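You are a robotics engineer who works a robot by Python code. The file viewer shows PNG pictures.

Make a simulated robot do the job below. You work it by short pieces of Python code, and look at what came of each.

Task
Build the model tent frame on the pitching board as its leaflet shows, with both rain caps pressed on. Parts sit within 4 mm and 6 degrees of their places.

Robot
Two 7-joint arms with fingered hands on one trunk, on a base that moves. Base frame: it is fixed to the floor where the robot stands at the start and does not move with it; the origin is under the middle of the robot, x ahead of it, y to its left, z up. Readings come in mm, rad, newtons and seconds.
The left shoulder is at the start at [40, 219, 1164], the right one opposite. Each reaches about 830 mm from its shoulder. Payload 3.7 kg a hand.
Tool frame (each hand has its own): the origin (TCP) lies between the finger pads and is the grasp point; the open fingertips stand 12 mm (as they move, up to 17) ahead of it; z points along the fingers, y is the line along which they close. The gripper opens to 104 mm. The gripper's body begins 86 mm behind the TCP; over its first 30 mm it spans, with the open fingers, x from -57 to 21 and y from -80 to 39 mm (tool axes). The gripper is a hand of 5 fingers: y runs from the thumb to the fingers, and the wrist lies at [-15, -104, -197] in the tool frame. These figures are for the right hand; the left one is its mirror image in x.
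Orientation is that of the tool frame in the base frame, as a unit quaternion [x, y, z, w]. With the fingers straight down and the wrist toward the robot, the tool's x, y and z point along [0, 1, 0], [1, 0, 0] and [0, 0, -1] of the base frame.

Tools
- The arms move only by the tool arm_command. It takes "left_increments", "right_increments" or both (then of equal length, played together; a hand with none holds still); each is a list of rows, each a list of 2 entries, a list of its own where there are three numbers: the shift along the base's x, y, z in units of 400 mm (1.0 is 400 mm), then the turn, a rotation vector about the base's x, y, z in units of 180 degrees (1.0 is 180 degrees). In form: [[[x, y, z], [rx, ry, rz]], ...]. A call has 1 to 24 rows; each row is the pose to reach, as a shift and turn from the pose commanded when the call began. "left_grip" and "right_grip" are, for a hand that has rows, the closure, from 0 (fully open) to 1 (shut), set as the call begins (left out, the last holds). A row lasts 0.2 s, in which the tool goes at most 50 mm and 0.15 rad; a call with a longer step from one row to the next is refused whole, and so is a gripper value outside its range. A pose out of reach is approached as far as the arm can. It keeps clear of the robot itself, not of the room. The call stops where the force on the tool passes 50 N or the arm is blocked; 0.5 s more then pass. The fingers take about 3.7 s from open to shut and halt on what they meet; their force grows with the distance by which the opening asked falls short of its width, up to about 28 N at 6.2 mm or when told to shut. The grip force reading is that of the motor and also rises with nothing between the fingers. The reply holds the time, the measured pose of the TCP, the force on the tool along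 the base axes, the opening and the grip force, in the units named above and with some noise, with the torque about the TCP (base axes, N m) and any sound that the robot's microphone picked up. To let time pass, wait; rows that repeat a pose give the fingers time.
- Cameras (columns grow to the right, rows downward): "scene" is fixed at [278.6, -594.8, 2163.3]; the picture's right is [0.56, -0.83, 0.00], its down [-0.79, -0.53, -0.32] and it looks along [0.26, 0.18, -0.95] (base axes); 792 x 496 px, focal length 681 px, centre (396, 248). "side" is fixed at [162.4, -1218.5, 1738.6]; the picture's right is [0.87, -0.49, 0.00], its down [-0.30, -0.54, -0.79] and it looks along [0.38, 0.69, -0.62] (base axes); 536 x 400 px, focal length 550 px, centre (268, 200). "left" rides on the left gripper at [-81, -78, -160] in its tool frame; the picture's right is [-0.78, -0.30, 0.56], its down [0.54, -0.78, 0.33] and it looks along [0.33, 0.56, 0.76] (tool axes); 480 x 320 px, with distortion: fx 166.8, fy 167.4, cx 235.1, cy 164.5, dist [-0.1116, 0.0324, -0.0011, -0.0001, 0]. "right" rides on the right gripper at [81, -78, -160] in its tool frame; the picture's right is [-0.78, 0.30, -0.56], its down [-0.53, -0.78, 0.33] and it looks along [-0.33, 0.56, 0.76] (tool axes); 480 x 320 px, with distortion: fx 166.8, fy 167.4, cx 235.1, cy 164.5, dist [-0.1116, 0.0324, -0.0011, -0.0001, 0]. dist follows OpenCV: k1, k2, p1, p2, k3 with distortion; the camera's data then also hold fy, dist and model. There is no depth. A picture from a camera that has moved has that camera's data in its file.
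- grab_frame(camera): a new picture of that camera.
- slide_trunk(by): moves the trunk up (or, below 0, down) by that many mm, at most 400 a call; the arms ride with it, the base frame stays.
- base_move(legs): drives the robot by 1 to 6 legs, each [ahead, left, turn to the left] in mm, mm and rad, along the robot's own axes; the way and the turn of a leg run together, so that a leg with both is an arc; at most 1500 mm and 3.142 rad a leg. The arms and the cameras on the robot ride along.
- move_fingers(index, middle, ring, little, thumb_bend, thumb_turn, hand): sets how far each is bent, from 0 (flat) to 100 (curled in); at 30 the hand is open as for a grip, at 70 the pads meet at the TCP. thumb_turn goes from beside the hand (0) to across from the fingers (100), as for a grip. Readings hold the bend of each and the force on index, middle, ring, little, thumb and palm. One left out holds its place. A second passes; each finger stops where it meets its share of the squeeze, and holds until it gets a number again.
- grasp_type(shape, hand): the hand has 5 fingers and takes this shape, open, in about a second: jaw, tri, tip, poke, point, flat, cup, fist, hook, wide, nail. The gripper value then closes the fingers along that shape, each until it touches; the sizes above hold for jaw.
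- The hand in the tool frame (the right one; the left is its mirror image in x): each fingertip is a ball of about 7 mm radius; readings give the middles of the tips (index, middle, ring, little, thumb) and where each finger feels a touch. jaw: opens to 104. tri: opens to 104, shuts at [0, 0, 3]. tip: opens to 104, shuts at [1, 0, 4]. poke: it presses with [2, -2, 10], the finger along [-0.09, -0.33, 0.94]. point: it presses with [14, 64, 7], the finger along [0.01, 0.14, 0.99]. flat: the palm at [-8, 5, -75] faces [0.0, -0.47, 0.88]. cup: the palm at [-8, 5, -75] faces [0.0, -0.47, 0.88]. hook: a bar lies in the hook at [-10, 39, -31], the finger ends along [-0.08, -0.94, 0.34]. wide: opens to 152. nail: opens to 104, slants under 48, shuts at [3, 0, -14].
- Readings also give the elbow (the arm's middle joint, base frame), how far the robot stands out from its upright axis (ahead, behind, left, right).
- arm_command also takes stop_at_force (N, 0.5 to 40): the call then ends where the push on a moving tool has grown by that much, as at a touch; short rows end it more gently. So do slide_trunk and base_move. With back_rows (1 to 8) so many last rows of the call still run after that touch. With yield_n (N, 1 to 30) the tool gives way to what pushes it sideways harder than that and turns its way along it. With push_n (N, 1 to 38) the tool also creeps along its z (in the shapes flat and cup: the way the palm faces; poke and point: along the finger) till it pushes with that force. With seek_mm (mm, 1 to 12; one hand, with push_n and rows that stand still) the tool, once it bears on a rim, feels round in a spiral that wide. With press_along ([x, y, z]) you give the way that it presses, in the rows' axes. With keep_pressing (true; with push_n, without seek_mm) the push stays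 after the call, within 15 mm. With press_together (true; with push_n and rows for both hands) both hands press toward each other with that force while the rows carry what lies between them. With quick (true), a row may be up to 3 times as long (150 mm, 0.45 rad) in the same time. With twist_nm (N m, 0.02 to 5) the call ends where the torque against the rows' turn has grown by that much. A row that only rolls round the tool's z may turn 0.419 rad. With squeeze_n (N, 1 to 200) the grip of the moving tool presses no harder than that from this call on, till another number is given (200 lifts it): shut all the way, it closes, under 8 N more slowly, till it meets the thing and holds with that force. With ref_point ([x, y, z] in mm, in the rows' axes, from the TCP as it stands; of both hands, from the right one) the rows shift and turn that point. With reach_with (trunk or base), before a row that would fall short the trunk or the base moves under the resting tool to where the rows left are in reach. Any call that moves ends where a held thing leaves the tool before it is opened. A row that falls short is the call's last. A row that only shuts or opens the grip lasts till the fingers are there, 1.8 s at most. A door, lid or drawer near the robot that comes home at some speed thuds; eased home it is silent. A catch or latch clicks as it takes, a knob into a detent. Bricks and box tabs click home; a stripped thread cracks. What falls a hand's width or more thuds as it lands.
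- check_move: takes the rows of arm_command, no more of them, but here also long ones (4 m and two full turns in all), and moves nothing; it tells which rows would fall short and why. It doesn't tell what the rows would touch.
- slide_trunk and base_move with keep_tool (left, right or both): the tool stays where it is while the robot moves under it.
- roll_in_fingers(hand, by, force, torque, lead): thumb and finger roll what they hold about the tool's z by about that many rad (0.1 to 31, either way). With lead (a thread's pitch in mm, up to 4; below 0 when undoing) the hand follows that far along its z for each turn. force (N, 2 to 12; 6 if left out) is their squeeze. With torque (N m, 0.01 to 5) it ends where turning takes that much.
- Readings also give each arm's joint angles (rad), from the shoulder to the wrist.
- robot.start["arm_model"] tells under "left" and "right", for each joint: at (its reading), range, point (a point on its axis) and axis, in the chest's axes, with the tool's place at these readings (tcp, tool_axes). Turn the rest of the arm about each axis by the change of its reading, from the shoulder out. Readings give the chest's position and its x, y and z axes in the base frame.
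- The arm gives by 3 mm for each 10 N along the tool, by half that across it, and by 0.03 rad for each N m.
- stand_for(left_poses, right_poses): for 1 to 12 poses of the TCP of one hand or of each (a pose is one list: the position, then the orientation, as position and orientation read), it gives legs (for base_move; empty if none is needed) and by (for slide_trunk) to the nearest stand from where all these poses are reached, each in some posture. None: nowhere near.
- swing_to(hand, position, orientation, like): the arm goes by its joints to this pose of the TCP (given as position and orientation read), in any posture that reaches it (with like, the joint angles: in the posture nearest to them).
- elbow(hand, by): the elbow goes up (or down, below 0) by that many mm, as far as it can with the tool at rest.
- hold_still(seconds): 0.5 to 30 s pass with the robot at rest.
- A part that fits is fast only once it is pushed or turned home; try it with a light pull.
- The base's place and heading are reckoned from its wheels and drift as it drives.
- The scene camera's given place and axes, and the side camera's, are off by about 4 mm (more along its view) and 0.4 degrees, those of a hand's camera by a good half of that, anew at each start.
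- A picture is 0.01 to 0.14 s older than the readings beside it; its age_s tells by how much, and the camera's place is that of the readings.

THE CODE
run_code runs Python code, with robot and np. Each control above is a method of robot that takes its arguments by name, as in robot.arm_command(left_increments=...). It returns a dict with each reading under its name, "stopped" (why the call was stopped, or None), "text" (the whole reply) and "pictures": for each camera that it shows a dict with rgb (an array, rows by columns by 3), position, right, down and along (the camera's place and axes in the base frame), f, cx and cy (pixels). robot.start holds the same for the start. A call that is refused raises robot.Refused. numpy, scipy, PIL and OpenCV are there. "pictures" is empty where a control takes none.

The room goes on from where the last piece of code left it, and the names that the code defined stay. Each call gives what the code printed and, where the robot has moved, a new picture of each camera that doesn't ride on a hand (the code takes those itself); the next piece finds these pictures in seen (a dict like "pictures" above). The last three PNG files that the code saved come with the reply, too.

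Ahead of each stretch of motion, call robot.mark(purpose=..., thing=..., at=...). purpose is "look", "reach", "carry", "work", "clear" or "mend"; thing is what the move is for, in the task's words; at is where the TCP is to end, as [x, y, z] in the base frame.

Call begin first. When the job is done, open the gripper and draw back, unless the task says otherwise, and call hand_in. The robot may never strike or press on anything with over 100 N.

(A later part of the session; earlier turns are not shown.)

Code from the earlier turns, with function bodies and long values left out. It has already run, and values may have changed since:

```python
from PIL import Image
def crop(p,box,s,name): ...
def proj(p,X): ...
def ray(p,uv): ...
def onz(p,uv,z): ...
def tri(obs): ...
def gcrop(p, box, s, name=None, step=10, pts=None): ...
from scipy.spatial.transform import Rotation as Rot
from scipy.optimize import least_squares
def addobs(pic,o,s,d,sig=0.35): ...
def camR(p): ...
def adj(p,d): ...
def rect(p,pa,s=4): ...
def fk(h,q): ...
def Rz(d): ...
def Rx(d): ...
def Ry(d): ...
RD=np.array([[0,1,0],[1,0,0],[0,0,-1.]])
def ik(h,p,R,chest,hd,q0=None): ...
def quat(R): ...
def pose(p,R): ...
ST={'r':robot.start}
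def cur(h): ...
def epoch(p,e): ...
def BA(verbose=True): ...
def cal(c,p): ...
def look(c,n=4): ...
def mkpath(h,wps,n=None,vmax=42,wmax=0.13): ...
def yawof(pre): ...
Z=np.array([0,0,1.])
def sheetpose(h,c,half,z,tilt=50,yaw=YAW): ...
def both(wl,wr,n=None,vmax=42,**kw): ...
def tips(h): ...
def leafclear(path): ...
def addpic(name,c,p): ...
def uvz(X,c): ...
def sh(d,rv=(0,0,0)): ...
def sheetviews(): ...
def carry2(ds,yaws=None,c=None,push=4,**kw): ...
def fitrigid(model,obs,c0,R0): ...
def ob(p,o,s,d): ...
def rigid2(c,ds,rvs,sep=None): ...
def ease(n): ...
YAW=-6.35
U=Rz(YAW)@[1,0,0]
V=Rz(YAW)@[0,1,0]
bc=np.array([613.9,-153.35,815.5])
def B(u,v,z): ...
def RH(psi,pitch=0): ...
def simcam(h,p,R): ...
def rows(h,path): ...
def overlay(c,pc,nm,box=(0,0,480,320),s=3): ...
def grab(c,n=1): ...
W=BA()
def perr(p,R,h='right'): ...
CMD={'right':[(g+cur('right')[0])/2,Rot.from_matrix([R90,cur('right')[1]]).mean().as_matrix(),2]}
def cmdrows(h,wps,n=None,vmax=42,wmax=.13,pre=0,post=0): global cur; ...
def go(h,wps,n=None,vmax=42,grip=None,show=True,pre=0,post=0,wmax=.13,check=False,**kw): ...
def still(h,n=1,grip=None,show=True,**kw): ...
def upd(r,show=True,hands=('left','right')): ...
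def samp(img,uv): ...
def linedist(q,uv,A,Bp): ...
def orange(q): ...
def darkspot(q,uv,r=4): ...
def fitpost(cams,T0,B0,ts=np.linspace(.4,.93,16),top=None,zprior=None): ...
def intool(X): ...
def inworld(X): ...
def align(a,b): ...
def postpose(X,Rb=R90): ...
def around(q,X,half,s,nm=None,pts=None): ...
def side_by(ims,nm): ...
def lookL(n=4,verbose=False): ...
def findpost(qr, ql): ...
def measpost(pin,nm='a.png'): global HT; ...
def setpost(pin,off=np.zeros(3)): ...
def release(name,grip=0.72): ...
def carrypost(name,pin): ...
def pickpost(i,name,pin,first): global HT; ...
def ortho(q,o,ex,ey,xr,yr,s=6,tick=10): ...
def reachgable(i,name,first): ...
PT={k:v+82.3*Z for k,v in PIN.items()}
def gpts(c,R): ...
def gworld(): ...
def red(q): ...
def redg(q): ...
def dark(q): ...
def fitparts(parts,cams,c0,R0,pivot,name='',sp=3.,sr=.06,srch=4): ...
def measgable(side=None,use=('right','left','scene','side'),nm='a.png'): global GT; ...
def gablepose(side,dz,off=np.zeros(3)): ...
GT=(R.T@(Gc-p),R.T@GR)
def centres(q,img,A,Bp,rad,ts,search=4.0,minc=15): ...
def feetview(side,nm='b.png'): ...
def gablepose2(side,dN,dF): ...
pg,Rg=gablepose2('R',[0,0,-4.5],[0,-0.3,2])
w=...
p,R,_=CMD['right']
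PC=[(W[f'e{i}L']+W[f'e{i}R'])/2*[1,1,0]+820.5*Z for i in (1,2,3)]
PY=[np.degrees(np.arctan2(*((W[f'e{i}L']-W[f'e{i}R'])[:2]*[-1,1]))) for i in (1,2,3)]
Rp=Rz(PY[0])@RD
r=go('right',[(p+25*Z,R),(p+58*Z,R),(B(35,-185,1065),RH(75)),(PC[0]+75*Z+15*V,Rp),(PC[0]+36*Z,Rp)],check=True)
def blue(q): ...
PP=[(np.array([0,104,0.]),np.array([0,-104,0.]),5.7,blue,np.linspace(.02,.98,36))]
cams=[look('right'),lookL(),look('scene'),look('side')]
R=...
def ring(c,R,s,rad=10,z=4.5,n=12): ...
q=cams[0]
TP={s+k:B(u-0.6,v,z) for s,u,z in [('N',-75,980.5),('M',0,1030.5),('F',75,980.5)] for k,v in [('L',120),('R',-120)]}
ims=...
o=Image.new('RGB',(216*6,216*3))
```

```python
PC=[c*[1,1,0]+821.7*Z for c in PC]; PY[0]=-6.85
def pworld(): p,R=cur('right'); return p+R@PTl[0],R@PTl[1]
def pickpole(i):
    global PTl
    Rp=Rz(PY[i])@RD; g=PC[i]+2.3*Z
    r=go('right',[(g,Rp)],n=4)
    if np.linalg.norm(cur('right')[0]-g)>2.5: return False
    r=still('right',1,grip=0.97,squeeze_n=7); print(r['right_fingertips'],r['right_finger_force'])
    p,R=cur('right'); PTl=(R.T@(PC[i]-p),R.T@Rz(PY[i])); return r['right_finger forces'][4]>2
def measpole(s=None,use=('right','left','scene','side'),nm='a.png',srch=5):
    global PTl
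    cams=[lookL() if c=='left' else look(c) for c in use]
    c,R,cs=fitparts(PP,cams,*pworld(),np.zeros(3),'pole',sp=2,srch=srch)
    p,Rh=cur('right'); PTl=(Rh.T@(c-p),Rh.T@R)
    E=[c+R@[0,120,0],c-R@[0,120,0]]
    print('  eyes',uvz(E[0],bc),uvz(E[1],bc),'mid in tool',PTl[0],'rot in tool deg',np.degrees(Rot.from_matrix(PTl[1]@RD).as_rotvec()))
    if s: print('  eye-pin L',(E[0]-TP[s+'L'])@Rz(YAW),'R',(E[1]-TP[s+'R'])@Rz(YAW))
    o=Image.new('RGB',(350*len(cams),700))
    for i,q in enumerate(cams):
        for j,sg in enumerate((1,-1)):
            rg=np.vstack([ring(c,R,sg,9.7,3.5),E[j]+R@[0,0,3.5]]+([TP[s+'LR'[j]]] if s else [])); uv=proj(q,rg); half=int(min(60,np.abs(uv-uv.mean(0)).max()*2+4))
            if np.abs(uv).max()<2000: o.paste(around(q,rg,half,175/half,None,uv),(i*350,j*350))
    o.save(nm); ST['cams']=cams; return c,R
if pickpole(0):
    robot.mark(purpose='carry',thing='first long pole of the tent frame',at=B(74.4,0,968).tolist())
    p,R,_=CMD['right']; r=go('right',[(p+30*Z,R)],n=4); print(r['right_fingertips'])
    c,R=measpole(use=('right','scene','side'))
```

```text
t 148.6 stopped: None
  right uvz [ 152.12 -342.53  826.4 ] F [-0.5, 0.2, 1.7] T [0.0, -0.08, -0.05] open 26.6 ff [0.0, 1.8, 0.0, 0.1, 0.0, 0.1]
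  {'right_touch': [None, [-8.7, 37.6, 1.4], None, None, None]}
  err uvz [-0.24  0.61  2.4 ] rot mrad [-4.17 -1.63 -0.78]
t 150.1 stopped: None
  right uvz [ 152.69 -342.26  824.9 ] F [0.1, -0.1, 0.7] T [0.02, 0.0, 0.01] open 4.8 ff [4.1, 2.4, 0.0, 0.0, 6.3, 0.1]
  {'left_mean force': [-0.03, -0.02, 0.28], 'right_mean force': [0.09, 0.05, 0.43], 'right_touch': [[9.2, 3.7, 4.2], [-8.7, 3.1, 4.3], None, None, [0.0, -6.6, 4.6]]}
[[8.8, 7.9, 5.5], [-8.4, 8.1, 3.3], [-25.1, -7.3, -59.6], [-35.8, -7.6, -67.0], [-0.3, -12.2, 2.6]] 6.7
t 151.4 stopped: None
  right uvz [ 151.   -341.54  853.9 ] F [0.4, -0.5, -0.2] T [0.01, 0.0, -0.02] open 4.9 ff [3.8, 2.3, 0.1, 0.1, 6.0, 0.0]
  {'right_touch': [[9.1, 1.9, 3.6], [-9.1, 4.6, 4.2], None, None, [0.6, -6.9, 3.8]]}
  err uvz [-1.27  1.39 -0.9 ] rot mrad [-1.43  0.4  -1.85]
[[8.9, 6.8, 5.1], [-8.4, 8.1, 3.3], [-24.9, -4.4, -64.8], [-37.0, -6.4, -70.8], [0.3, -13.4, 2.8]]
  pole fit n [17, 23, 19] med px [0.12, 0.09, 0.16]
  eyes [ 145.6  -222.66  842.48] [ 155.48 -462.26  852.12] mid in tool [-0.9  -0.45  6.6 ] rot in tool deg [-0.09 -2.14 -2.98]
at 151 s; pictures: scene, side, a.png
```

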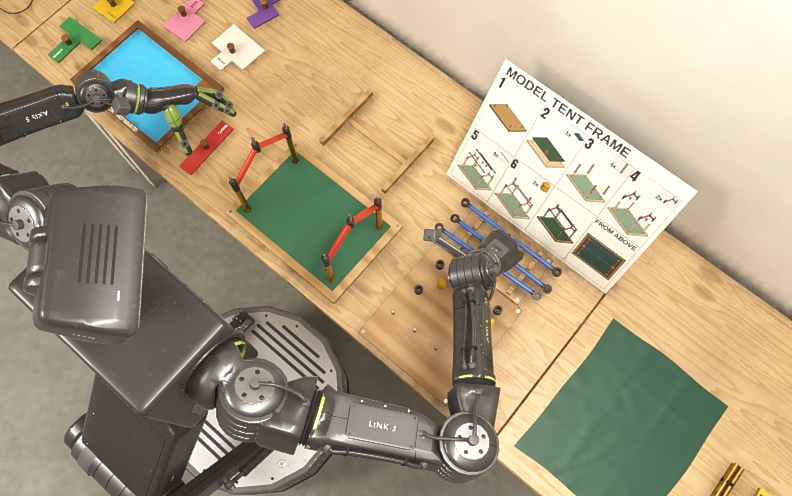

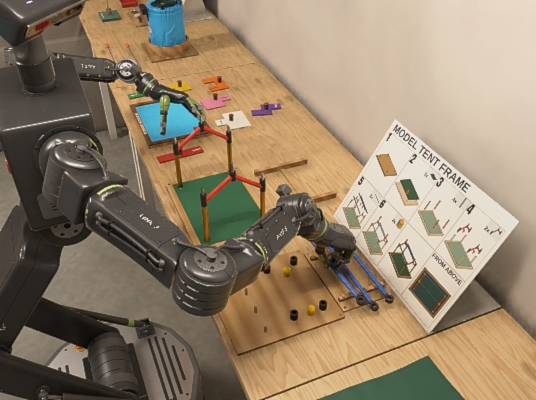

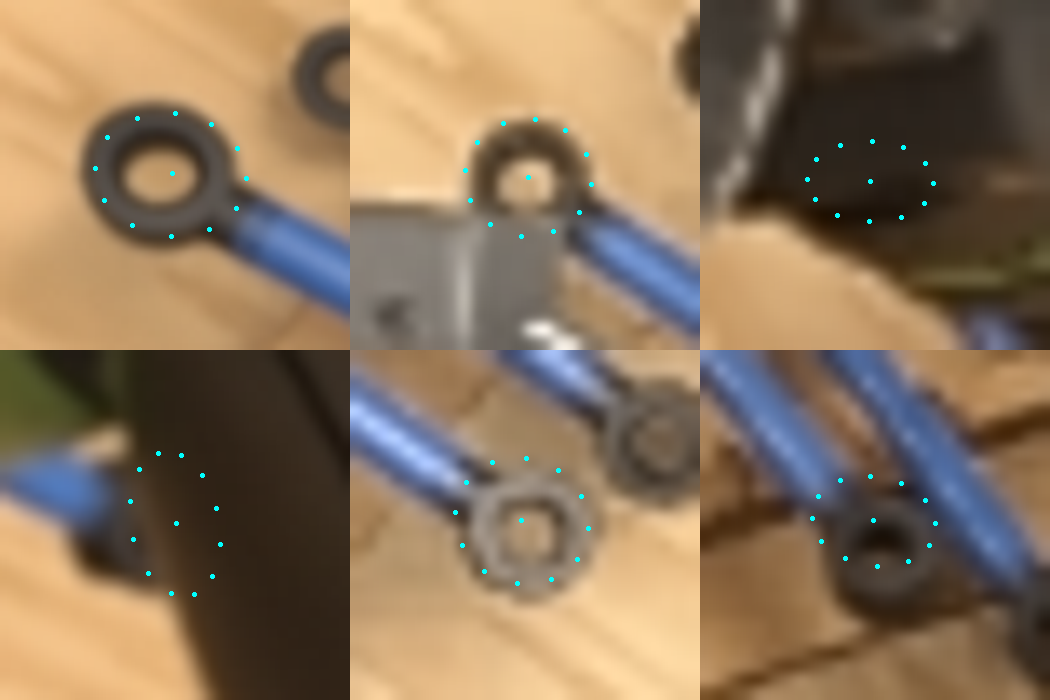

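```python
PTl=(np.array([-0.9,-1.2,3.8]),RD.T@Rz(1.5))
def polepose(s,dL,dR,roll=0):
    a=TP[s+'L']+Rz(YAW)@dL; b=TP[s+'R']+Rz(YAW)@dR; y=(a-b)/np.linalg.norm(a-b); x=np.cross(y,Z); x/=np.linalg.norm(x); Rg=np.c_[x,y,np.cross(x,y)]@Ry(roll)
    R=Rg@PTl[1].T; return (a+b)/2-R@PTl[0],R
pg,Rg=polepose('F',[0,0,14],[0,0,14]); p,R,_=CMD['right']
r=go('right',[(p+90*Z-10*U+10*V,R),(B(115,-285,1020),Rg),(B(85,-200,1035),Rg),(pg+25*Z-30*V,Rg),(pg,Rg)],vmax=36,check=True); print(r['right_fingertips'])
c,R=measpole('F',srch=6)
```

```text
t 155.4 stopped: None
  right uvz [ 73.1    4.97 996.5 ] F [-0.5, 0.0, 0.2] T [0.03, 0.0, 0.03] open 5.7 ff [4.7, 2.1, 0.0, 0.0, 7.0, 0.1]
  {'right_touch': [[8.0, 1.7, 4.2], [-10.8, 2.7, 3.7], None, None, [1.7, -6.9, 4.2]]}
  err uvz [-2.52  4.1  -1.8 ] rot mrad [ 1.47 -1.35 -0.27]
[[8.7, 7.3, 3.9], [-8.4, 8.1, 3.3], [-24.9, -4.9, -66.3], [-37.0, -6.4, -70.8], [1.3, -13.0, 3.4]]
  pole fit n [6, 17, 14, 0] med px [0.3, 0.09, 0.04]
  eyes [ 68.72 124.03 995.46] [  74.08 -115.87  990.95] mid in tool [-0.93 -1.68  3.29] rot in tool deg [ 0.02  0.99 -2.79]
  eye-pin L [-5.68  4.03 14.96] R [-0.32  4.13 10.45]
at 155 s; pictures: scene, side, a.png
```

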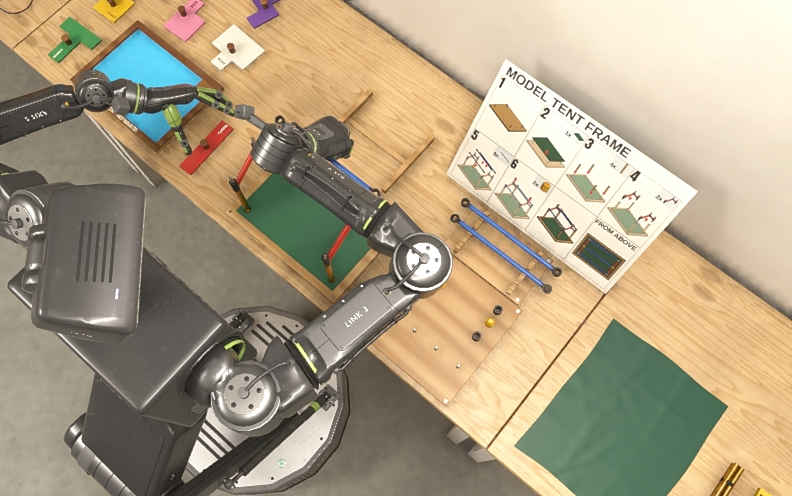

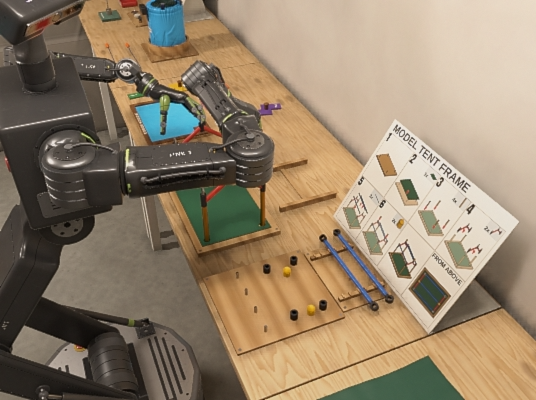

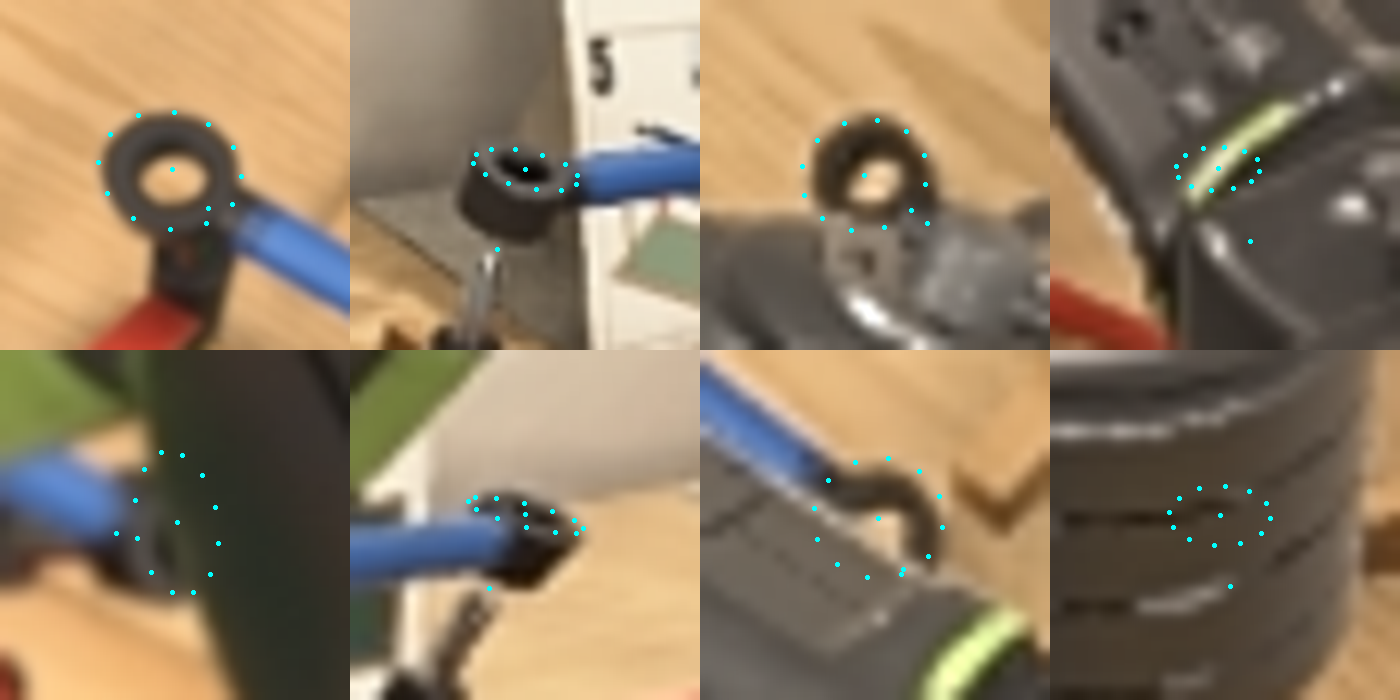

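```python
pg,Rg=polepose('F',[0,0,7],[0,0,7])
r=go('right',[(pg,Rg)],n=2); print(r['right_fingertips'])
c,R=measpole('F')
```

```text
t 156.1 stopped: None
  right uvz [ 77.08   2.69 991.1 ] F [-0.2, 0.6, -0.1] T [-0.02, -0.04, 0.0] open 5.7 ff [4.8, 2.1, 0.0, 0.1, 6.9, 0.0]
  {'right_touch': [[9.6, 2.8, 4.5], [-9.3, 3.0, 4.7], None, None, [0.8, -6.8, 3.9]]}
  err uvz [0.96 1.78 0.33] rot mrad [-3.99  3.6   6.68]
[[8.7, 7.3, 3.9], [-8.4, 8.1, 3.3], [-24.9, -4.9, -66.3], [-37.0, -6.4, -70.8], [1.3, -13.0, 3.4]]
  pole fit n [8, 20, 11, 0] med px [0.06, 0.06, 0.19]
  eyes [ 76.41 121.73 984.23] [  73.6  -118.23  987.37] mid in tool [-0.91 -2.01  5.33] rot in tool deg [ 0.02  0.48 -1.74]
  eye-pin L [2.01 1.73 3.73] R [-0.8   1.77  6.87]
at 156 s; pictures: scene, side, a.png
```

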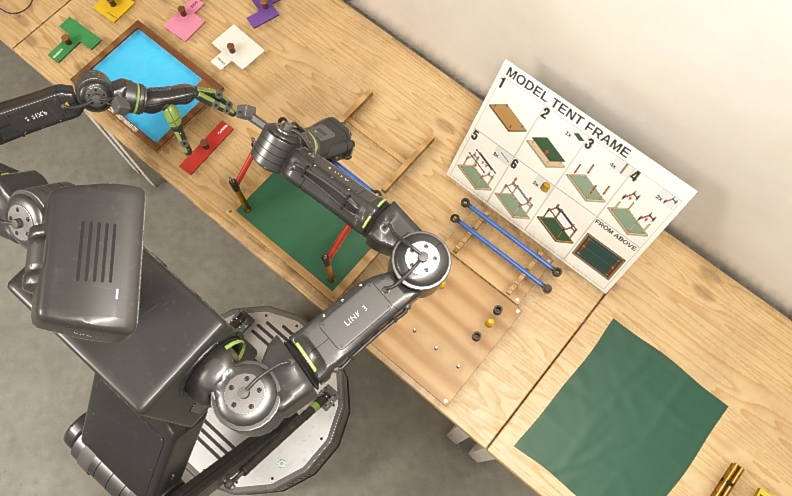

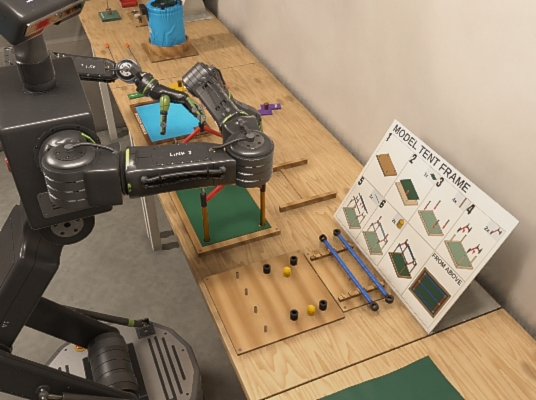

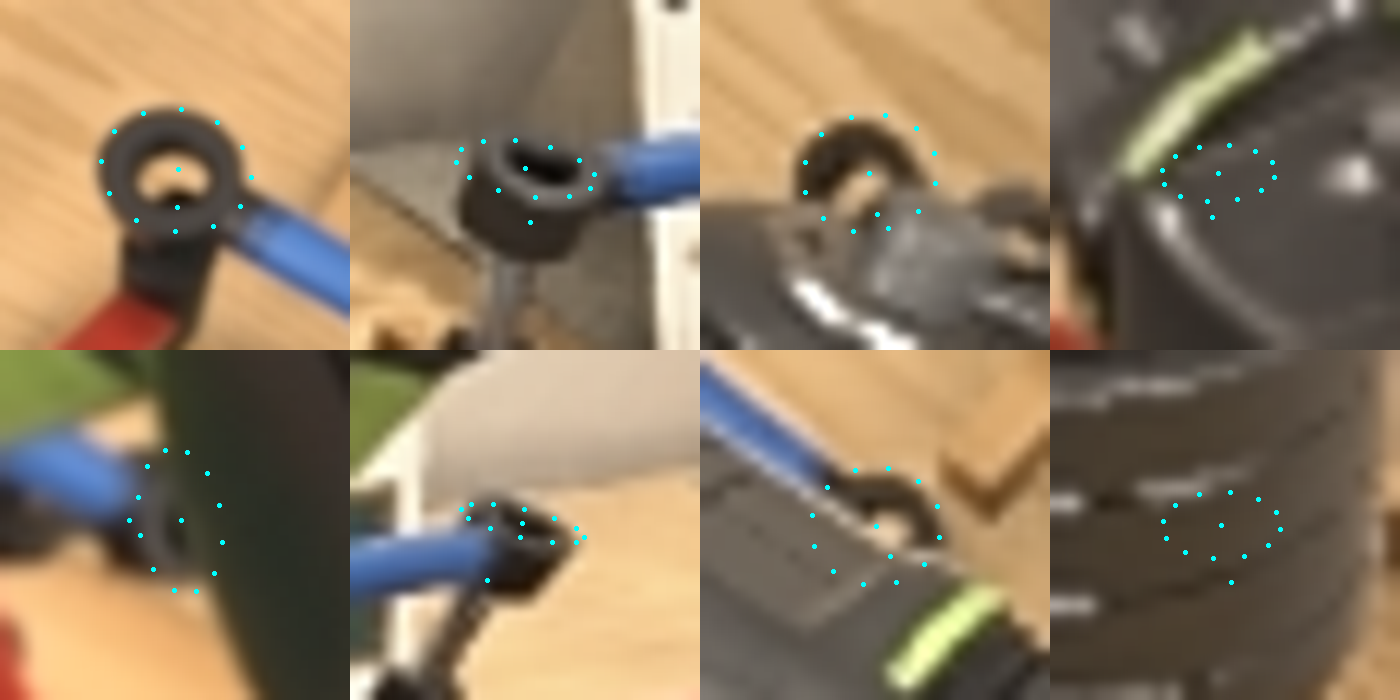

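```python
from scipy.spatial import ConvexHull
def outline(q,X,img,srch=2.5,minc=30,skip=None,n=28):
    uv=proj(q,X); out=[]
    if uv.min()<3 or uv[:,0].max()>img.shape[1]-3 or uv[:,1].max()>img.shape[0]-3: return out
    for a in np.linspace(0,2*np.pi,n,endpoint=False):
        nv=np.array([np.cos(a),np.sin(a)]); i=(uv@nv).argmax()
        if skip is not None and skip[i]: continue
        s=np.arange(-srch-3,srch+3,.1); pr=samp(img,uv[i]+s[:,None]*nv); gr=np.gradient(np.convolve(pr,np.hanning(15)/np.hanning(15).sum(),'same')); gr[:9]=gr[-9:]=0
        j=np.where(np.abs(s)<srch,gr,-9).argmax()
        for it in range(3):
            w=np.arange(max(0,j-16),min(len(s),j+17)); gg=np.clip(gr[w],0,None)**2+1e-12; j=int(round((w*gg).sum()/gg.sum()))
        if np.sqrt(gg).sum()>minc: out.append((i,nv,uv[i]@nv+(s[w]*gg).sum()/gg.sum()))
    return out
EYE={s:np.vstack([ring(np.zeros(3),np.eye(3),s,9.3,z,48) for z in (4.3,-4.3)]) for s in (1,-1)}
def fitpole(cams,c0,R0,srch=5):
    c,R,cs=fitparts(PP,cams,c0,R0,np.zeros(3),'pole',sp=1.2,srch=srch)
    for it in range(3):
        cs=[centres(q,blue(q),c+R@[0,104,0],c-R@[0,104,0],5.2,np.linspace(.02,.98,24),search=1.5,minc=25) for q in cams]
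        eo=[(i,s,outline(q,c+EYE[s]@R.T,q['f32'][...,1],[3,2,1.3][it],skip=np.abs(EYE[s][:,1])<114)) for i,q in enumerate(cams) for s in (1,-1) if not(i==0 and s==-1)]
        eo=[e for e in eo if len(e[2])>=6]
        def un(x): return c0+x[:3]*2,Rot.from_rotvec(R0@(x[3:6]*[.05,.04,.05])).as_matrix()@R0
        def f(x):
            cc,Rn=un(x); r=[x]; qs=[dict(cams[0],position=cams[0]['position']+x[6:9]*.6)]+cams[1:]
            for q,uvs in zip(qs,cs): r.append([linedist(q,uv,cc,cc+Rn[:,1])/.6 for uv in uvs[::2]])
            for k,(i,s,o) in enumerate(eo):
                uv=proj(qs[i],cc+EYE[s][[a[0] for a in o]]@Rn.T); r.append(((uv*np.array([a[1] for a in o])).sum(1)+.3*x[9+k]-[a[2] for a in o])/.4)
            return np.concatenate(r)
        s_=least_squares(f,np.zeros(9+len(eo)),loss='soft_l1'); c,R=un(s_.x)
    print('  eye edges',[(i,s,len(o)) for i,s,o in eo],'rms',np.sqrt(np.mean(s_.fun**2)).round(2),'cam shift',s_.x[6:9]*.6)
    return c,R
def measpole(s=None,use=('right','left','scene','side'),nm='a.png',srch=5):
    global PTl
    cams=[lookL() if c=='left' else look(c) for c in use]
    c,R=fitpole(cams,*pworld(),srch=srch)
    p,Rh=cur('right'); PTl=(Rh.T@(c-p),Rh.T@R)
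    E=[c+R@[0,120,0],c-R@[0,120,0]]
    print('  eyes',uvz(E[0],bc),uvz(E[1],bc),'mid in tool',PTl[0],'rot in tool deg',np.degrees(Rot.from_matrix(PTl[1]@RD).as_rotvec()))
    if s: print('  eye-pin L',(E[0]-TP[s+'L'])@Rz(YAW),'R',(E[1]-TP[s+'R'])@Rz(YAW))
    o=Image.new('RGB',(350*len(cams),700))
    for i,q in enumerate(cams):
        for j,sg in enumerate((1,-1)):
            rg=np.vstack([ring(c,R,sg,9.3,4.3),E[j]+R@[0,0,4.3]]+([TP[s+'LR'[j]]] if s else [])); uv=proj(q,rg); half=int(min(60,np.abs(uv-uv.mean(0)).max()*2+4))
            if np.abs(uv).max()<2000: o.paste(around(q,rg,half,175/half,None,uv),(i*350,j*350))
    o.save(nm); ST['cams']=cams; return c,R
PTl=(np.array([-0.9,-1.7,3.8]),RD.T@Rz(2.3))
c,R=measpole('F',use=('right','left','scene'))
```

```text
pole fit n [7, 22, 11] med px [0.08, 0.06, 0.18]
  eye edges [(0, 1, 18), (1, 1, 17), (1, -1, 21), (2, 1, 20), (2, -1, 12)] rms 2.02 cam shift [-1.53 -0.1  -0.37]
  eyes [ 74.49 121.59 983.77] [  74.03 -118.4   985.91] mid in tool [-1.08 -2.75  6.29] rot in tool deg [-9.1   0.89 -2.24]
  eye-pin L [0.09 1.59 3.27] R [-0.37  1.6   5.41]
at 156 s; pictures: a.png
```

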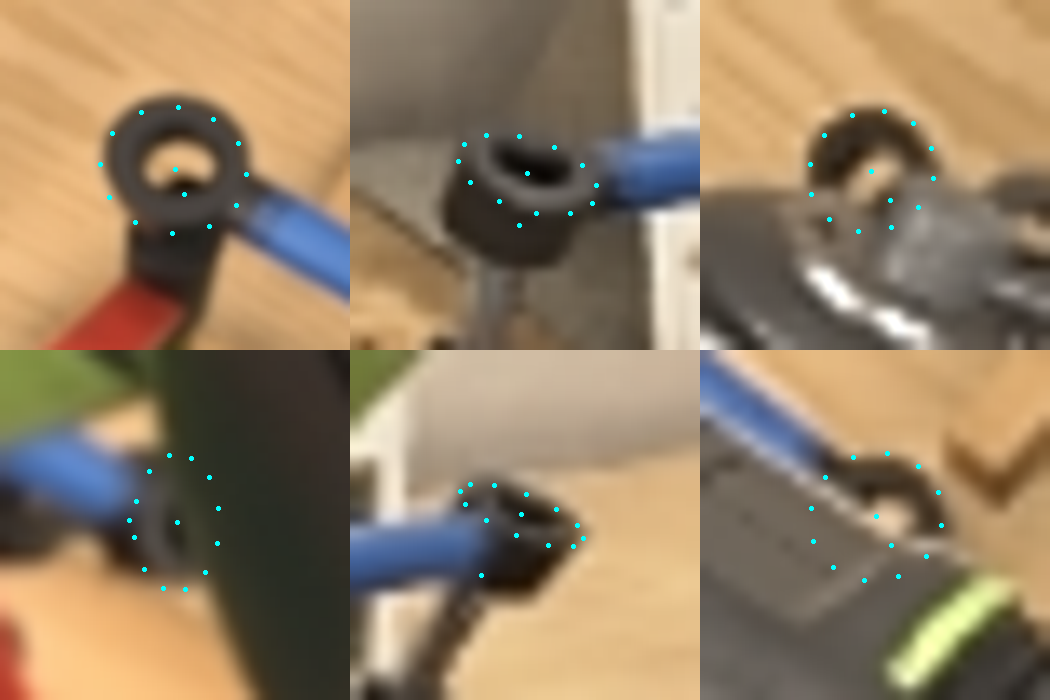

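```python
PTl=(np.array([-0.9,-1.9,4.5]),RD.T@Rz(2.2))
p,R,_=CMD['right']; R=Rz(0.45)@R; p=p+1.2*U-0.2*V
r=go('right',[(p-1.5*Z,R),(p-5*Z,R),(p-22*Z,R)],n=9,stop_at_force=3.5); print(r['right_fingertips'])
c,R=measpole('F',use=('right','left','scene'))
```

```text
t 158.7 stopped: stopped in row 9 (right hand): the force on the tool changed by as much as was asked; the commanded pose now lies on the row's line, as far along as the tool got
  right uvz [ 78.43  -0.48 972.5 ] F [-0.5, 0.2, 1.0] T [-0.02, 0.02, 0.0] open 5.7 ff [4.9, 2.7, 0.0, 0.1, 7.8, 0.0]
  {'right_touch': [[8.7, 2.3, 3.9], [-10.6, 2.8, 3.6], None, None, [-0.4, -7.5, 2.7]]}
[[8.7, 7.3, 3.9], [-8.4, 8.1, 3.3], [-24.9, -4.9, -66.3], [-37.0, -6.4, -70.8], [0.0, -13.1, 3.4]]
  pole fit n [9, 25, 16] med px [0.04, 0.06, 0.15]
  eye edges [(0, 1, 17), (1, 1, 16), (1, -1, 20), (2, 1, 20), (2, -1, 14)] rms 1.79 cam shift [-0.31  0.98 -0.07]
  eyes [ 75.75 119.32 967.2 ] [  76.78 -120.68  967.91] mid in tool [-0.19 -2.14  4.96] rot in tool deg [-5.77  1.19 -2.6 ]
  eye-pin L [  1.35  -0.68 -13.3 ] R [  2.38  -0.68 -12.59]
at 159 s; pictures: scene, side, a.png
```

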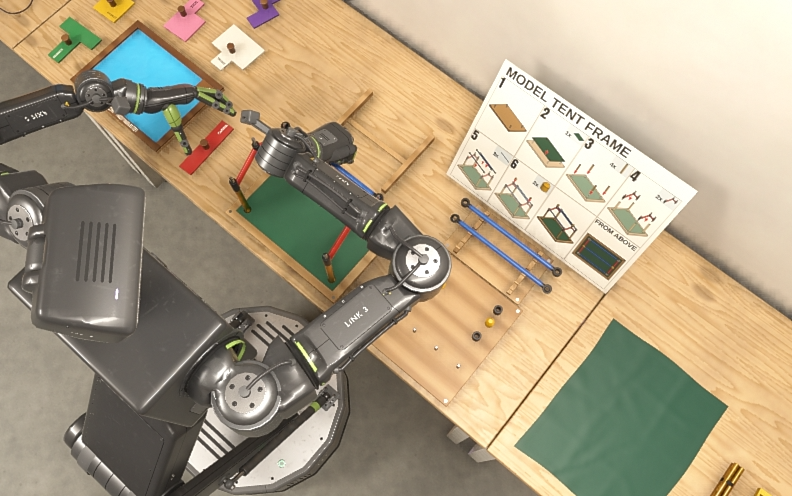

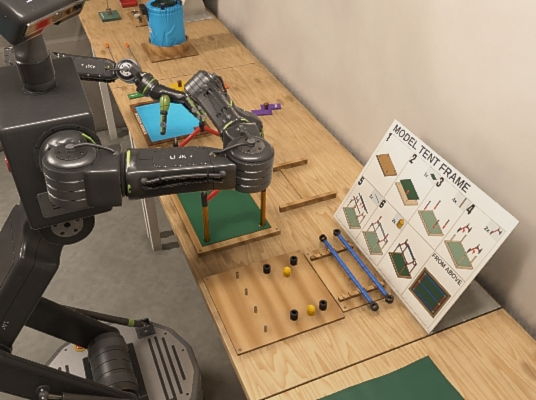

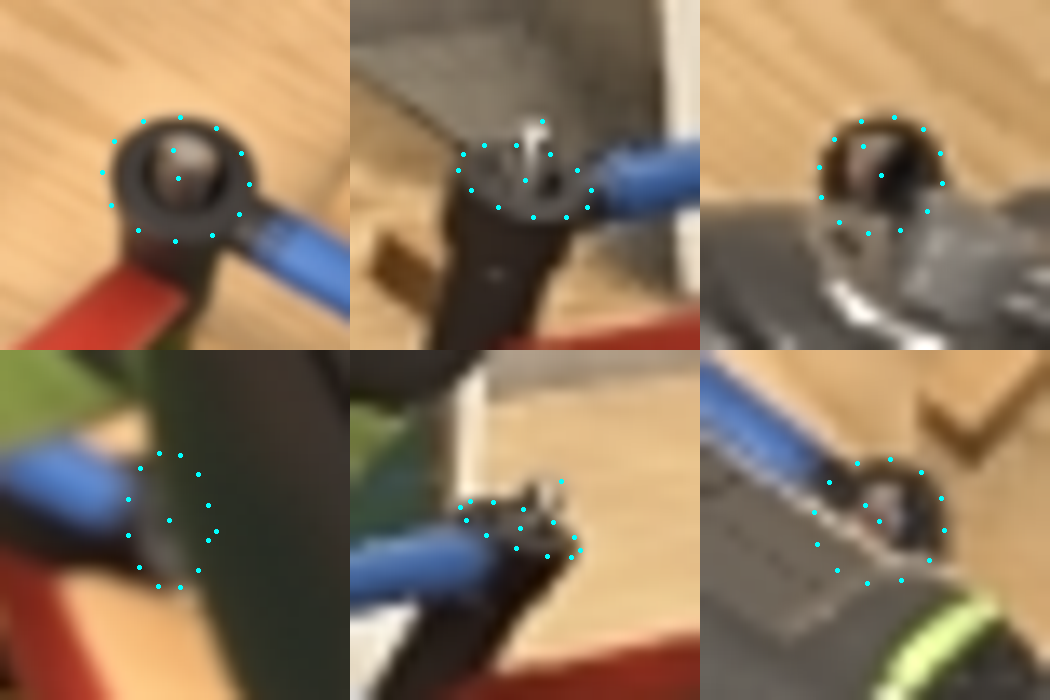

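```python
release('first long pole of the tent frame',0.80)
p,R,_=CMD['right']
def pickpole(i,off=np.zeros(3)):
    global PTl
    Rp=Rz(PY[i])@RD; g=PC[i]+1.8*Z+off
    r=go('right',[(g,Rp)],n=4)
    if np.linalg.norm(cur('right')[0]-g)>2.8: return False
    r=still('right',1,grip=0.97,squeeze_n=7); print(r['right_fingertips'],r['right_finger_force'])
    p,R=cur('right'); PTl=(R.T@(PC[i]-p),R.T@Rz(PY[i])); return r['right_finger forces'][4]>2
robot.mark(purpose='reach',thing='second long pole of the tent frame',at=(PC[1]+2*Z).tolist())
Rp=Rz(PY[1])@RD
r=go('right',[(p+25*Z-1.5*U,R),(B(90,-50,1035),Rp),(B(130,-190,1020),Rp),(PC[1]+75*Z+15*V,Rp),(PC[1]+34*Z,Rp)],check=True)
ok=pickpole(1,0.5*U)
print(robot.check_move(right_increments=cmdrows('right',[(B(150,-300,1040),Rp),(B(-40,-230,1070),Rp),(B(-75,-30,1030),Rp),(B(-75,0,968),Rp)])[1])['text'])
```

```text
t 160.0 stopped: None
  right uvz [ 78.45  -0.58 972.  ] F [-1.0, 0.9, 1.1] T [0.0, 0.02, -0.04] open 21.1 ff [0.0, 0.1, 0.0, 0.0, 0.0, 0.1]
  {'left_mean force': [-0.14, 0.19, -0.02], 'right_mean force': [-0.13, 0.31, 0.43]}
t 163.7 stopped: None
  right uvz [ 190.64 -348.7   853.  ] F [-0.9, 0.2, 0.6] T [-0.04, 0.0, -0.01] open 21.1 ff [0.0, 0.0, 0.0, 0.0, 0.0, 0.1]
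  err uvz [-1.93  1.89 -2.7 ] rot mrad [ 5.65  0.31 -0.55]
t 165.0 stopped: None
  right uvz [ 191.56 -350.71  821.  ] F [0.0, 0.3, 0.9] T [-0.06, -0.04, 0.0] open 21.1 ff [0.1, 0.7, 0.0, 0.0, 0.1, 0.0]
  {'right_touch': [None, [-9.1, 38.9, -1.9], None, None, None]}
  err uvz [-1.5  -0.12 -2.5 ] rot mrad [ 5.65  0.31 -0.55]
right hand would fall short: row 12, 13, 14, 15, 16, 17 (row 12: joint 4 at its end (1 is at the shoulder); short by 29.0 mm and 0.0 rad; another posture of the arm reaches the last pose; with reach_with the robot looks for a place from which the rows are in reach)
right fingertips at the last pose, as now bent (base frame): [[558.0, -138.0, 964.0], [556.0, -156.0, 964.0], [530.0, -169.0, 1023.0], [528.0, -181.0, 1030.0], [521.0, -143.0, 965.0]]
at 165 s; pictures: scene, side
```

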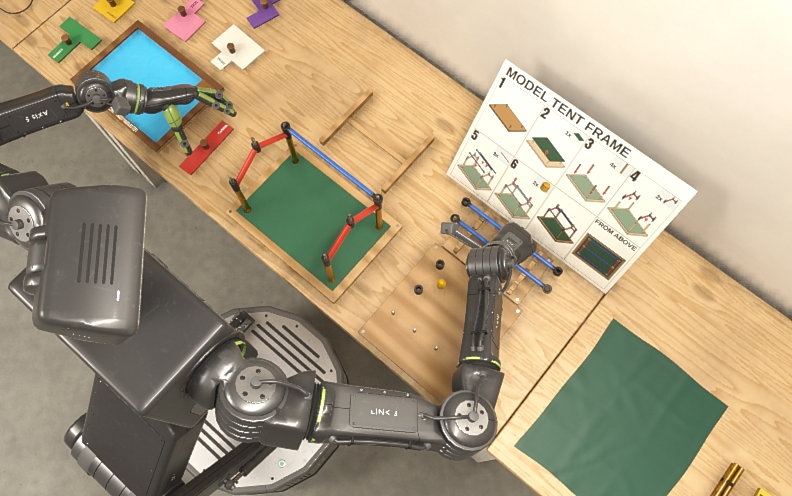

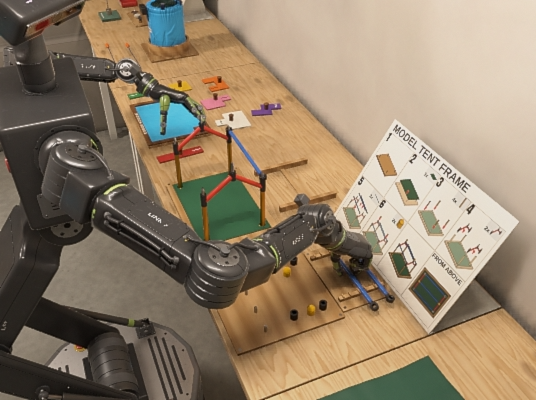

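```python
CMD['right']=[*cur('right'),2]
g=PC[1]+1.8*Z+0.5*U
r=go('right',[(g,Rp)],n=1,post=4,grip=0.97,squeeze_n=7); print(r['right_fingertips'],r['right_finger_force'])
p,R=cur('right'); PTl=(R.T@(PC[1]-p),R.T@Rz(PY[1]))
if r['right_finger forces'][4]>2:
    robot.mark(purpose='carry',thing='second long pole of the tent frame',at=B(-75.6,0,971).tolist())
    p,R,_=CMD['right']; r=go('right',[(p+30*Z,R)],n=4); print(r['right_fingertips'])
    c,R=measpole(use=('right','scene','side'),nm='b.png')
```

```text
t 166.5 stopped: None
  right uvz [ 194.88 -350.65  824.9 ] F [-0.5, -0.2, -0.2] T [0.01, -0.01, -0.03] open 9.5 ff [3.5, 1.5, 0.0, 0.0, 5.3, 0.0]
  {'left_mean force': [-0.03, -0.04, -0.18], 'right_mean force': [0.0, -0.19, 0.28], 'right_touch': [[8.6, 4.1, 2.6], [-9.2, 3.5, 3.3], None, None, [0.4, -6.7, 1.6]]}
  err uvz [ 1.82 -0.05  1.4 ] rot mrad [-2.67 -2.98  2.27]
[[8.6, 9.2, 3.9], [-9.6, 10.1, 3.3], [-24.9, -7.6, -61.1], [-36.0, -7.6, -67.1], [-0.4, -12.3, 2.1]] 6.7
t 167.7 stopped: None
  right uvz [ 195.67 -351.46  856.3 ] F [0.1, 0.6, 0.2] T [-0.01, 0.02, 0.01] open 8.2 ff [2.9, 2.1, 0.1, 0.1, 4.9, 0.1]
  {'right_touch': [[9.8, 4.6, 3.6], [-9.6, 5.3, 2.9], None, None, [-0.3, -5.6, 3.1]]}
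  err uvz [ 2.01 -0.85  2.33] rot mrad [-1.78 -1.99  1.52]
[[8.6, 9.2, 3.9], [-9.6, 10.1, 3.3], [-24.3, -3.8, -65.3], [-37.4, -4.8, -71.6], [0.1, -11.2, 2.3]]
  pole fit n [17, 23, 20] med px [0.05, 0.03, 0.08]
  eye edges [(0, 1, 20), (1, 1, 19), (1, -1, 19), (2, 1, 12), (2, -1, 17)] rms 1.22 cam shift [0.64 0.59 0.38]
  eyes [ 188.98 -230.46  855.05] [ 201.83 -470.07  850.4 ] mid in tool [ 1.21 -0.28  3.57] rot in tool deg [ 0.84  1.25 -3.05]
at 168 s; pictures: scene, side, b.png
```

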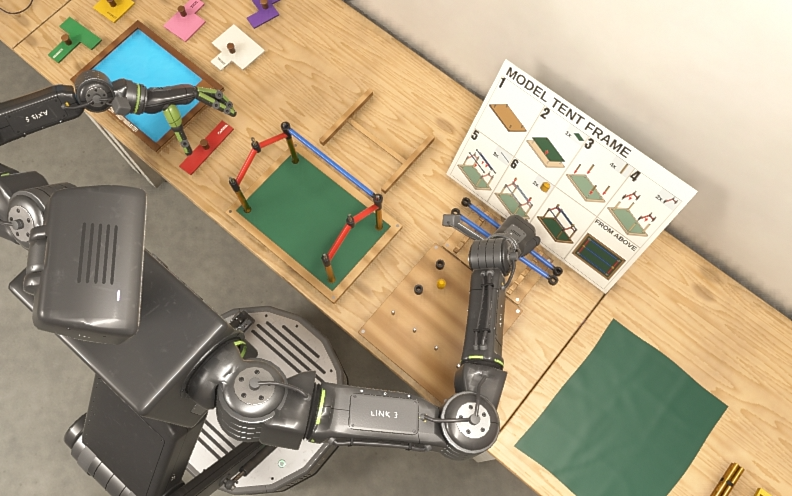

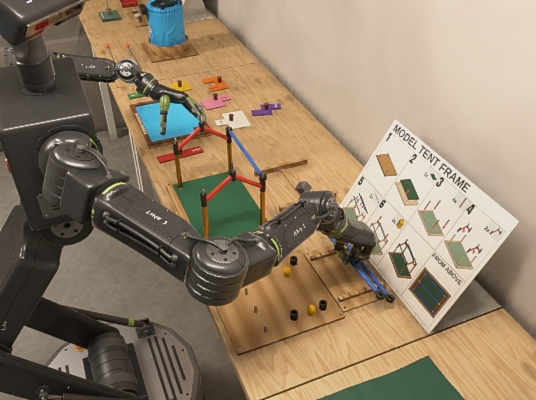

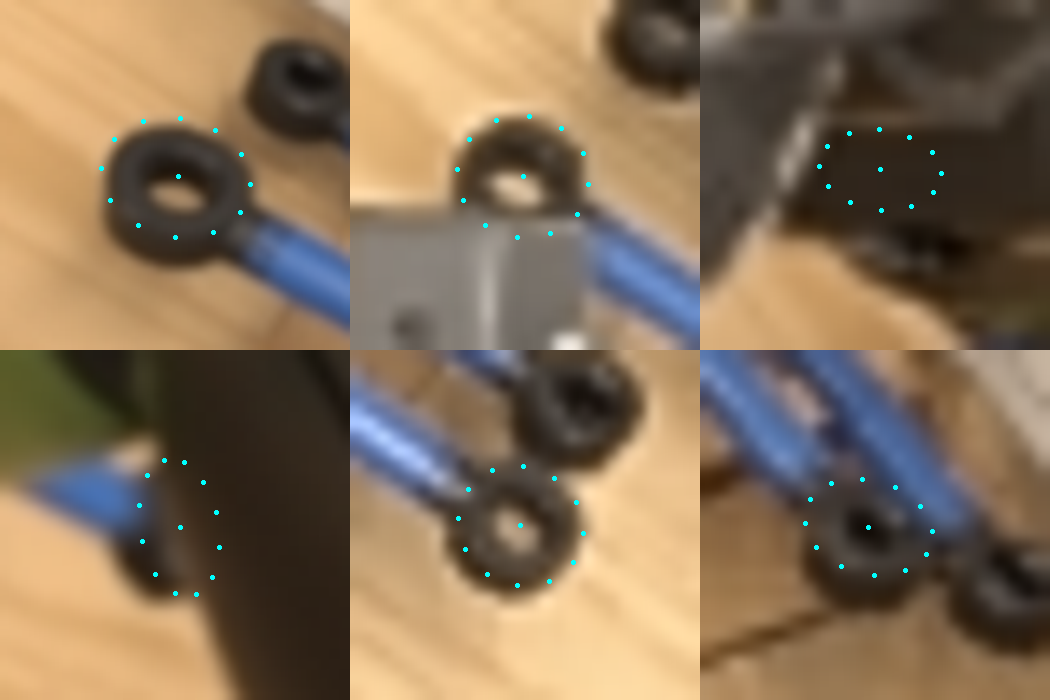

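```python
from scipy.ndimage import gaussian_filter
def rays(q,uv):
    x=(uv[:,0]-q['cx'])/q['f']; y=(uv[:,1]-q['cy'])/q.get('fy',q['f'])
    if 'dist' in q:
        k1,k2,p1,p2,k3=q['dist']; x0,y0=x,y
        for i in range(30):
            r2=x*x+y*y; d=1+k1*r2+k2*r2*r2; x,y=(x0-2*p1*x*y-p2*(r2+2*x*x))/d,(y0-p1*(r2+2*y*y)-2*p2*x*y)/d
    return q['along']+x[:,None]*q['right']+y[:,None]*q['down']
def ringmask(o,v,c,R,ro,ri,hh,sg):
    o=(o-c)@R; v=v@R; a=o[:2]+v[:,:2]*((hh-o[2])/v[:,2])[:,None]; b=o[:2]+v[:,:2]*((-hh-o[2])/v[:,2])[:,None]
    d=b-a; t=np.clip(-(a*d).sum(1)/((d*d).sum(1)+1e-9),0,1); dmin=np.linalg.norm(a+t[:,None]*d,axis=1); dmax=np.maximum(np.linalg.norm(a,axis=1),np.linalg.norm(b,axis=1))
    m=np.clip((ro-dmin)/.6+.5,0,1)*np.clip((dmax-ri)/.6+.5,0,1); return m,(a+b)/2,dmin
def eyeroll(q,c,R,sg,dims=None,fixroll=False,show=None):
    E=c+R@[0,sg*120,0]; uv=proj(q,c+EYE[sg]@R.T); lo=np.floor(uv.min(0)-5).astype(int); hi=np.ceil(uv.max(0)+5).astype(int); ss=3
    xs=np.arange(lo[0]*ss,hi[0]*ss); ys=np.arange(lo[1]*ss,hi[1]*ss); g=(np.stack(np.meshgrid(xs,ys),-1).reshape(-1,2)+.5)/ss; v=rays(q,g)
    im=q['f32'][lo[1]:hi[1],lo[0]:hi[0],0]; dn=lambda a:a.reshape(len(ys)//ss,ss,len(xs)//ss,ss).mean((1,3))
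    m,mid,dmin=ringmask(q['position'],v,E,R,9.3,5,4.3,sg); wt=dn(((mid[:,1]*sg>-6.5)&(dmin<13.5)).astype(float))>.5
    def rend(x):
        dm=x[4:7] if dims is None else dims
        m=ringmask(q['position'],v,E+x[0]*R[:,0]+x[1]*R[:,1],R@Ry(0 if fixroll else x[2]),*dm,sg)[0]; return dn(gaussian_filter(m.reshape(len(ys),len(xs)),abs(x[3])*ss))
    def f(x):
        m=rend(x)[wt]; A=np.c_[m,1-m]; return A@np.linalg.lstsq(A,im[wt],rcond=None)[0]-im[wt]
    best=min((least_squares(f,np.array([0,0,r0,.8]+([9.3,5,4.3] if dims is None else []))+1e-3,diff_step=None,x_scale=[1,1,10,.3]+([1,1,1] if dims is None else []),loss='soft_l1',f_scale=10) for r0 in ([0] if fixroll else [5,25])),key=lambda s:s.cost)
    return best.x.round(2),np.sqrt(np.mean(best.fun**2)).round(1)
print([eyeroll(cams[0],PC[i],Rz(PY[i]),1,fixroll=True) for i in range(3)])
DM=np.mean([eyeroll(cams[0],PC[i],Rz(PY[i]),1,fixroll=True)[0][4:] for i in range(3)],0)
print('level',[eyeroll(cams[0],PC[i],Rz(PY[i]),1,DM) for i in range(3)], eyeroll(cams[2],PC[1],Rz(PY[1]),-1,DM))
qr,qs,qd=ST['cams']
print('held',eyeroll(qr,c,R,1,DM),eyeroll(qs,c,R,-1,DM))
print('third',eyeroll(qr,PC[2],Rz(PY[2]),1,DM),eyeroll(qs,PC[2],Rz(PY[2]),1,DM),eyeroll(qs,PC[2],Rz(PY[2]),-1,DM),eyeroll(qd,PC[2],Rz(PY[2]),-1,DM))
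ql=lookL(8)
side_by([around(ql,[c+R@[0,120,0]],14,14),around(ql,[PC[2]+120*V],14,14),around(qd,[PC[2]-120*V],14,14)],'a.png')
```

```text
[(array([ -1.27,  -1.08, -88.33,   1.06,   9.28,   1.15,   5.26]), np.float64(15.8)), (array([   -2.27,    -1.22, -1306.5 ,    -1.77,     9.01,     5.1 ,     5.42]), np.float64(11.6)), (array([-1.56, -1.61, -4.18,  1.76,  9.05,  7.52,  6.8 ]), np.float64(12.8))]
level [(array([-1.34, -1.07,  2.02,  1.48]), np.float64(10.9)), (array([-2.38, -1.28, -4.16,  1.7 ]), np.float64(11.9)), (array([ -1.68,  -1.75, -13.37,   1.38]), np.float64(14.2))] (array([ 0.16, -0.25,  4.54,  0.59]), np.float64(15.0))
held (array([-1.07, -1.13,  0.83,  1.27]), np.float64(18.6)) (array([0.88, 0.76, 4.66, 0.55]), np.float64(36.4))
third (array([ 1.27, -1.9 , 11.19,  1.73]), np.float64(16.4)) (array([ 1.4 , -0.99,  6.44,  0.75]), np.float64(16.5)) (array([0.01, 0.28, 6.08, 1.26]), np.float64(40.3)) (array([ 1.66, -0.5 , 31.56,  0.45]), np.float64(16.0))
at 168 s; pictures: a.png
```

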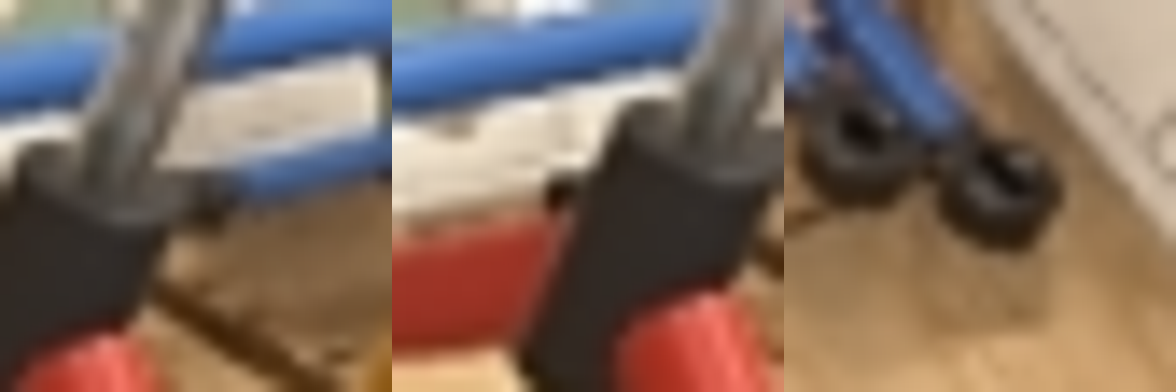

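```python
def eyeroll(q,c,R,sg,dims=None,rolls=(0,),show=None):
    E=c+R@[0,sg*120,0]; uv=proj(q,c+EYE[sg]@R.T); lo=np.floor(uv.min(0)-6).astype(int); hi=np.ceil(uv.max(0)+6).astype(int); ss=3
    xs=np.arange(lo[0]*ss,hi[0]*ss); ys=np.arange(lo[1]*ss,hi[1]*ss); g=(np.stack(np.meshgrid(xs,ys),-1).reshape(-1,2)+.5)/ss; v=rays(q,g)
    im=q['f32'][lo[1]:hi[1],lo[0]:hi[0],0]; dn=lambda a:a.reshape(len(ys)//ss,ss,len(xs)//ss,ss).mean((1,3))
    m,mid,dmin=ringmask(q['position'],v,E,R,9.3,5,4.3,sg); wt=dn(((mid[:,1]*sg>-6.5)&(dmin<13)).astype(float))>.5
    def rend(x):
        x=x-10; dm=x[4:7] if dims is None else dims
        m=ringmask(q['position'],v,E+x[0]*R[:,0]+x[1]*R[:,1],R@Ry(0 if dims is None else 10*x[2]),*dm,sg)[0]; return dn(gaussian_filter(m.reshape(len(ys),len(xs)),abs(x[3])*ss))
    def f(x):
        m=rend(x)[wt]; A=np.c_[m,1-m]; return np.r_[A@np.linalg.lstsq(A,im[wt],rcond=None)[0]-im[wt],.01*(x[2]-10)]
    best=min((least_squares(f,np.array([0,0,r0/10,.8]+([9.3,5,4.3] if dims is None else []))+10,diff_step=.01,jac='3-point',max_nfev=40) for r0 in rolls),key=lambda s:s.cost)
    x=best.x-10; x[2]*=10
    if show is not None: show.append(Image.fromarray(np.vstack([im,220-170*rend(best.x)]).astype(np.uint8)).resize((200,400),Image.BICUBIC).convert('RGB'))
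    return x.round(2),float(np.sqrt(np.mean(best.fun**2)).round(1))
sw=[]
rs=[eyeroll(cams[0],PC[i],Rz(PY[i]),1,show=sw) for i in range(2)]; print(rs); DM=np.mean([a[0][4:] for a in rs],0)
print('level',[eyeroll(cams[0],PC[i],Rz(PY[i]),1,DM) for i in range(3)], eyeroll(cams[2],PC[1],Rz(PY[1]),-1,DM), eyeroll(cams[3],PC[2],Rz(PY[2]),-1,DM))
print('held',eyeroll(qr,c,R,1,DM,(5,25),sw),eyeroll(qs,c,R,-1,DM,(5,25)))
print('third',eyeroll(qr,PC[2],Rz(PY[2]),1,DM,(10,35),sw),eyeroll(qs,PC[2],Rz(PY[2]),1,DM,(10,35),sw),eyeroll(qd,PC[2],Rz(PY[2]),-1,DM,(10,35),sw))
side_by(sw,'a.png')
```

```text
[(array([-1.31, -1.08,  0.  ,  1.46,  9.16,  4.22,  5.34]), 10.3), (array([-2.22, -1.27, -0.  ,  1.6 ,  9.1 ,  4.77,  5.22]), 10.9)]
level [(array([-1.28, -1.02,  3.31,  1.46]), 10.2), (array([-2.25, -1.29, -1.78,  1.55]), 11.0), (array([ -1.55,  -1.76, -12.22,   1.37]), 14.4)] (array([ 0.23, -0.21,  6.  ,  0.58]), 14.2) (array([-0.12, -0.57, -9.24,  0.32]), 17.3)
held (array([-0.94, -1.16,  1.77,  1.21]), 17.3) (array([1.17, 1.15, 3.46, 0.7 ]), 33.4)
third (array([ 1.01, -2.11,  1.7 ,  1.79]), 15.9) (array([ 1.55, -1.02,  9.3 ,  0.65]), 15.1) (array([ 1.73, -0.31, 30.25,  0.38]), 15.7)
at 168 s; pictures: a.png
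```

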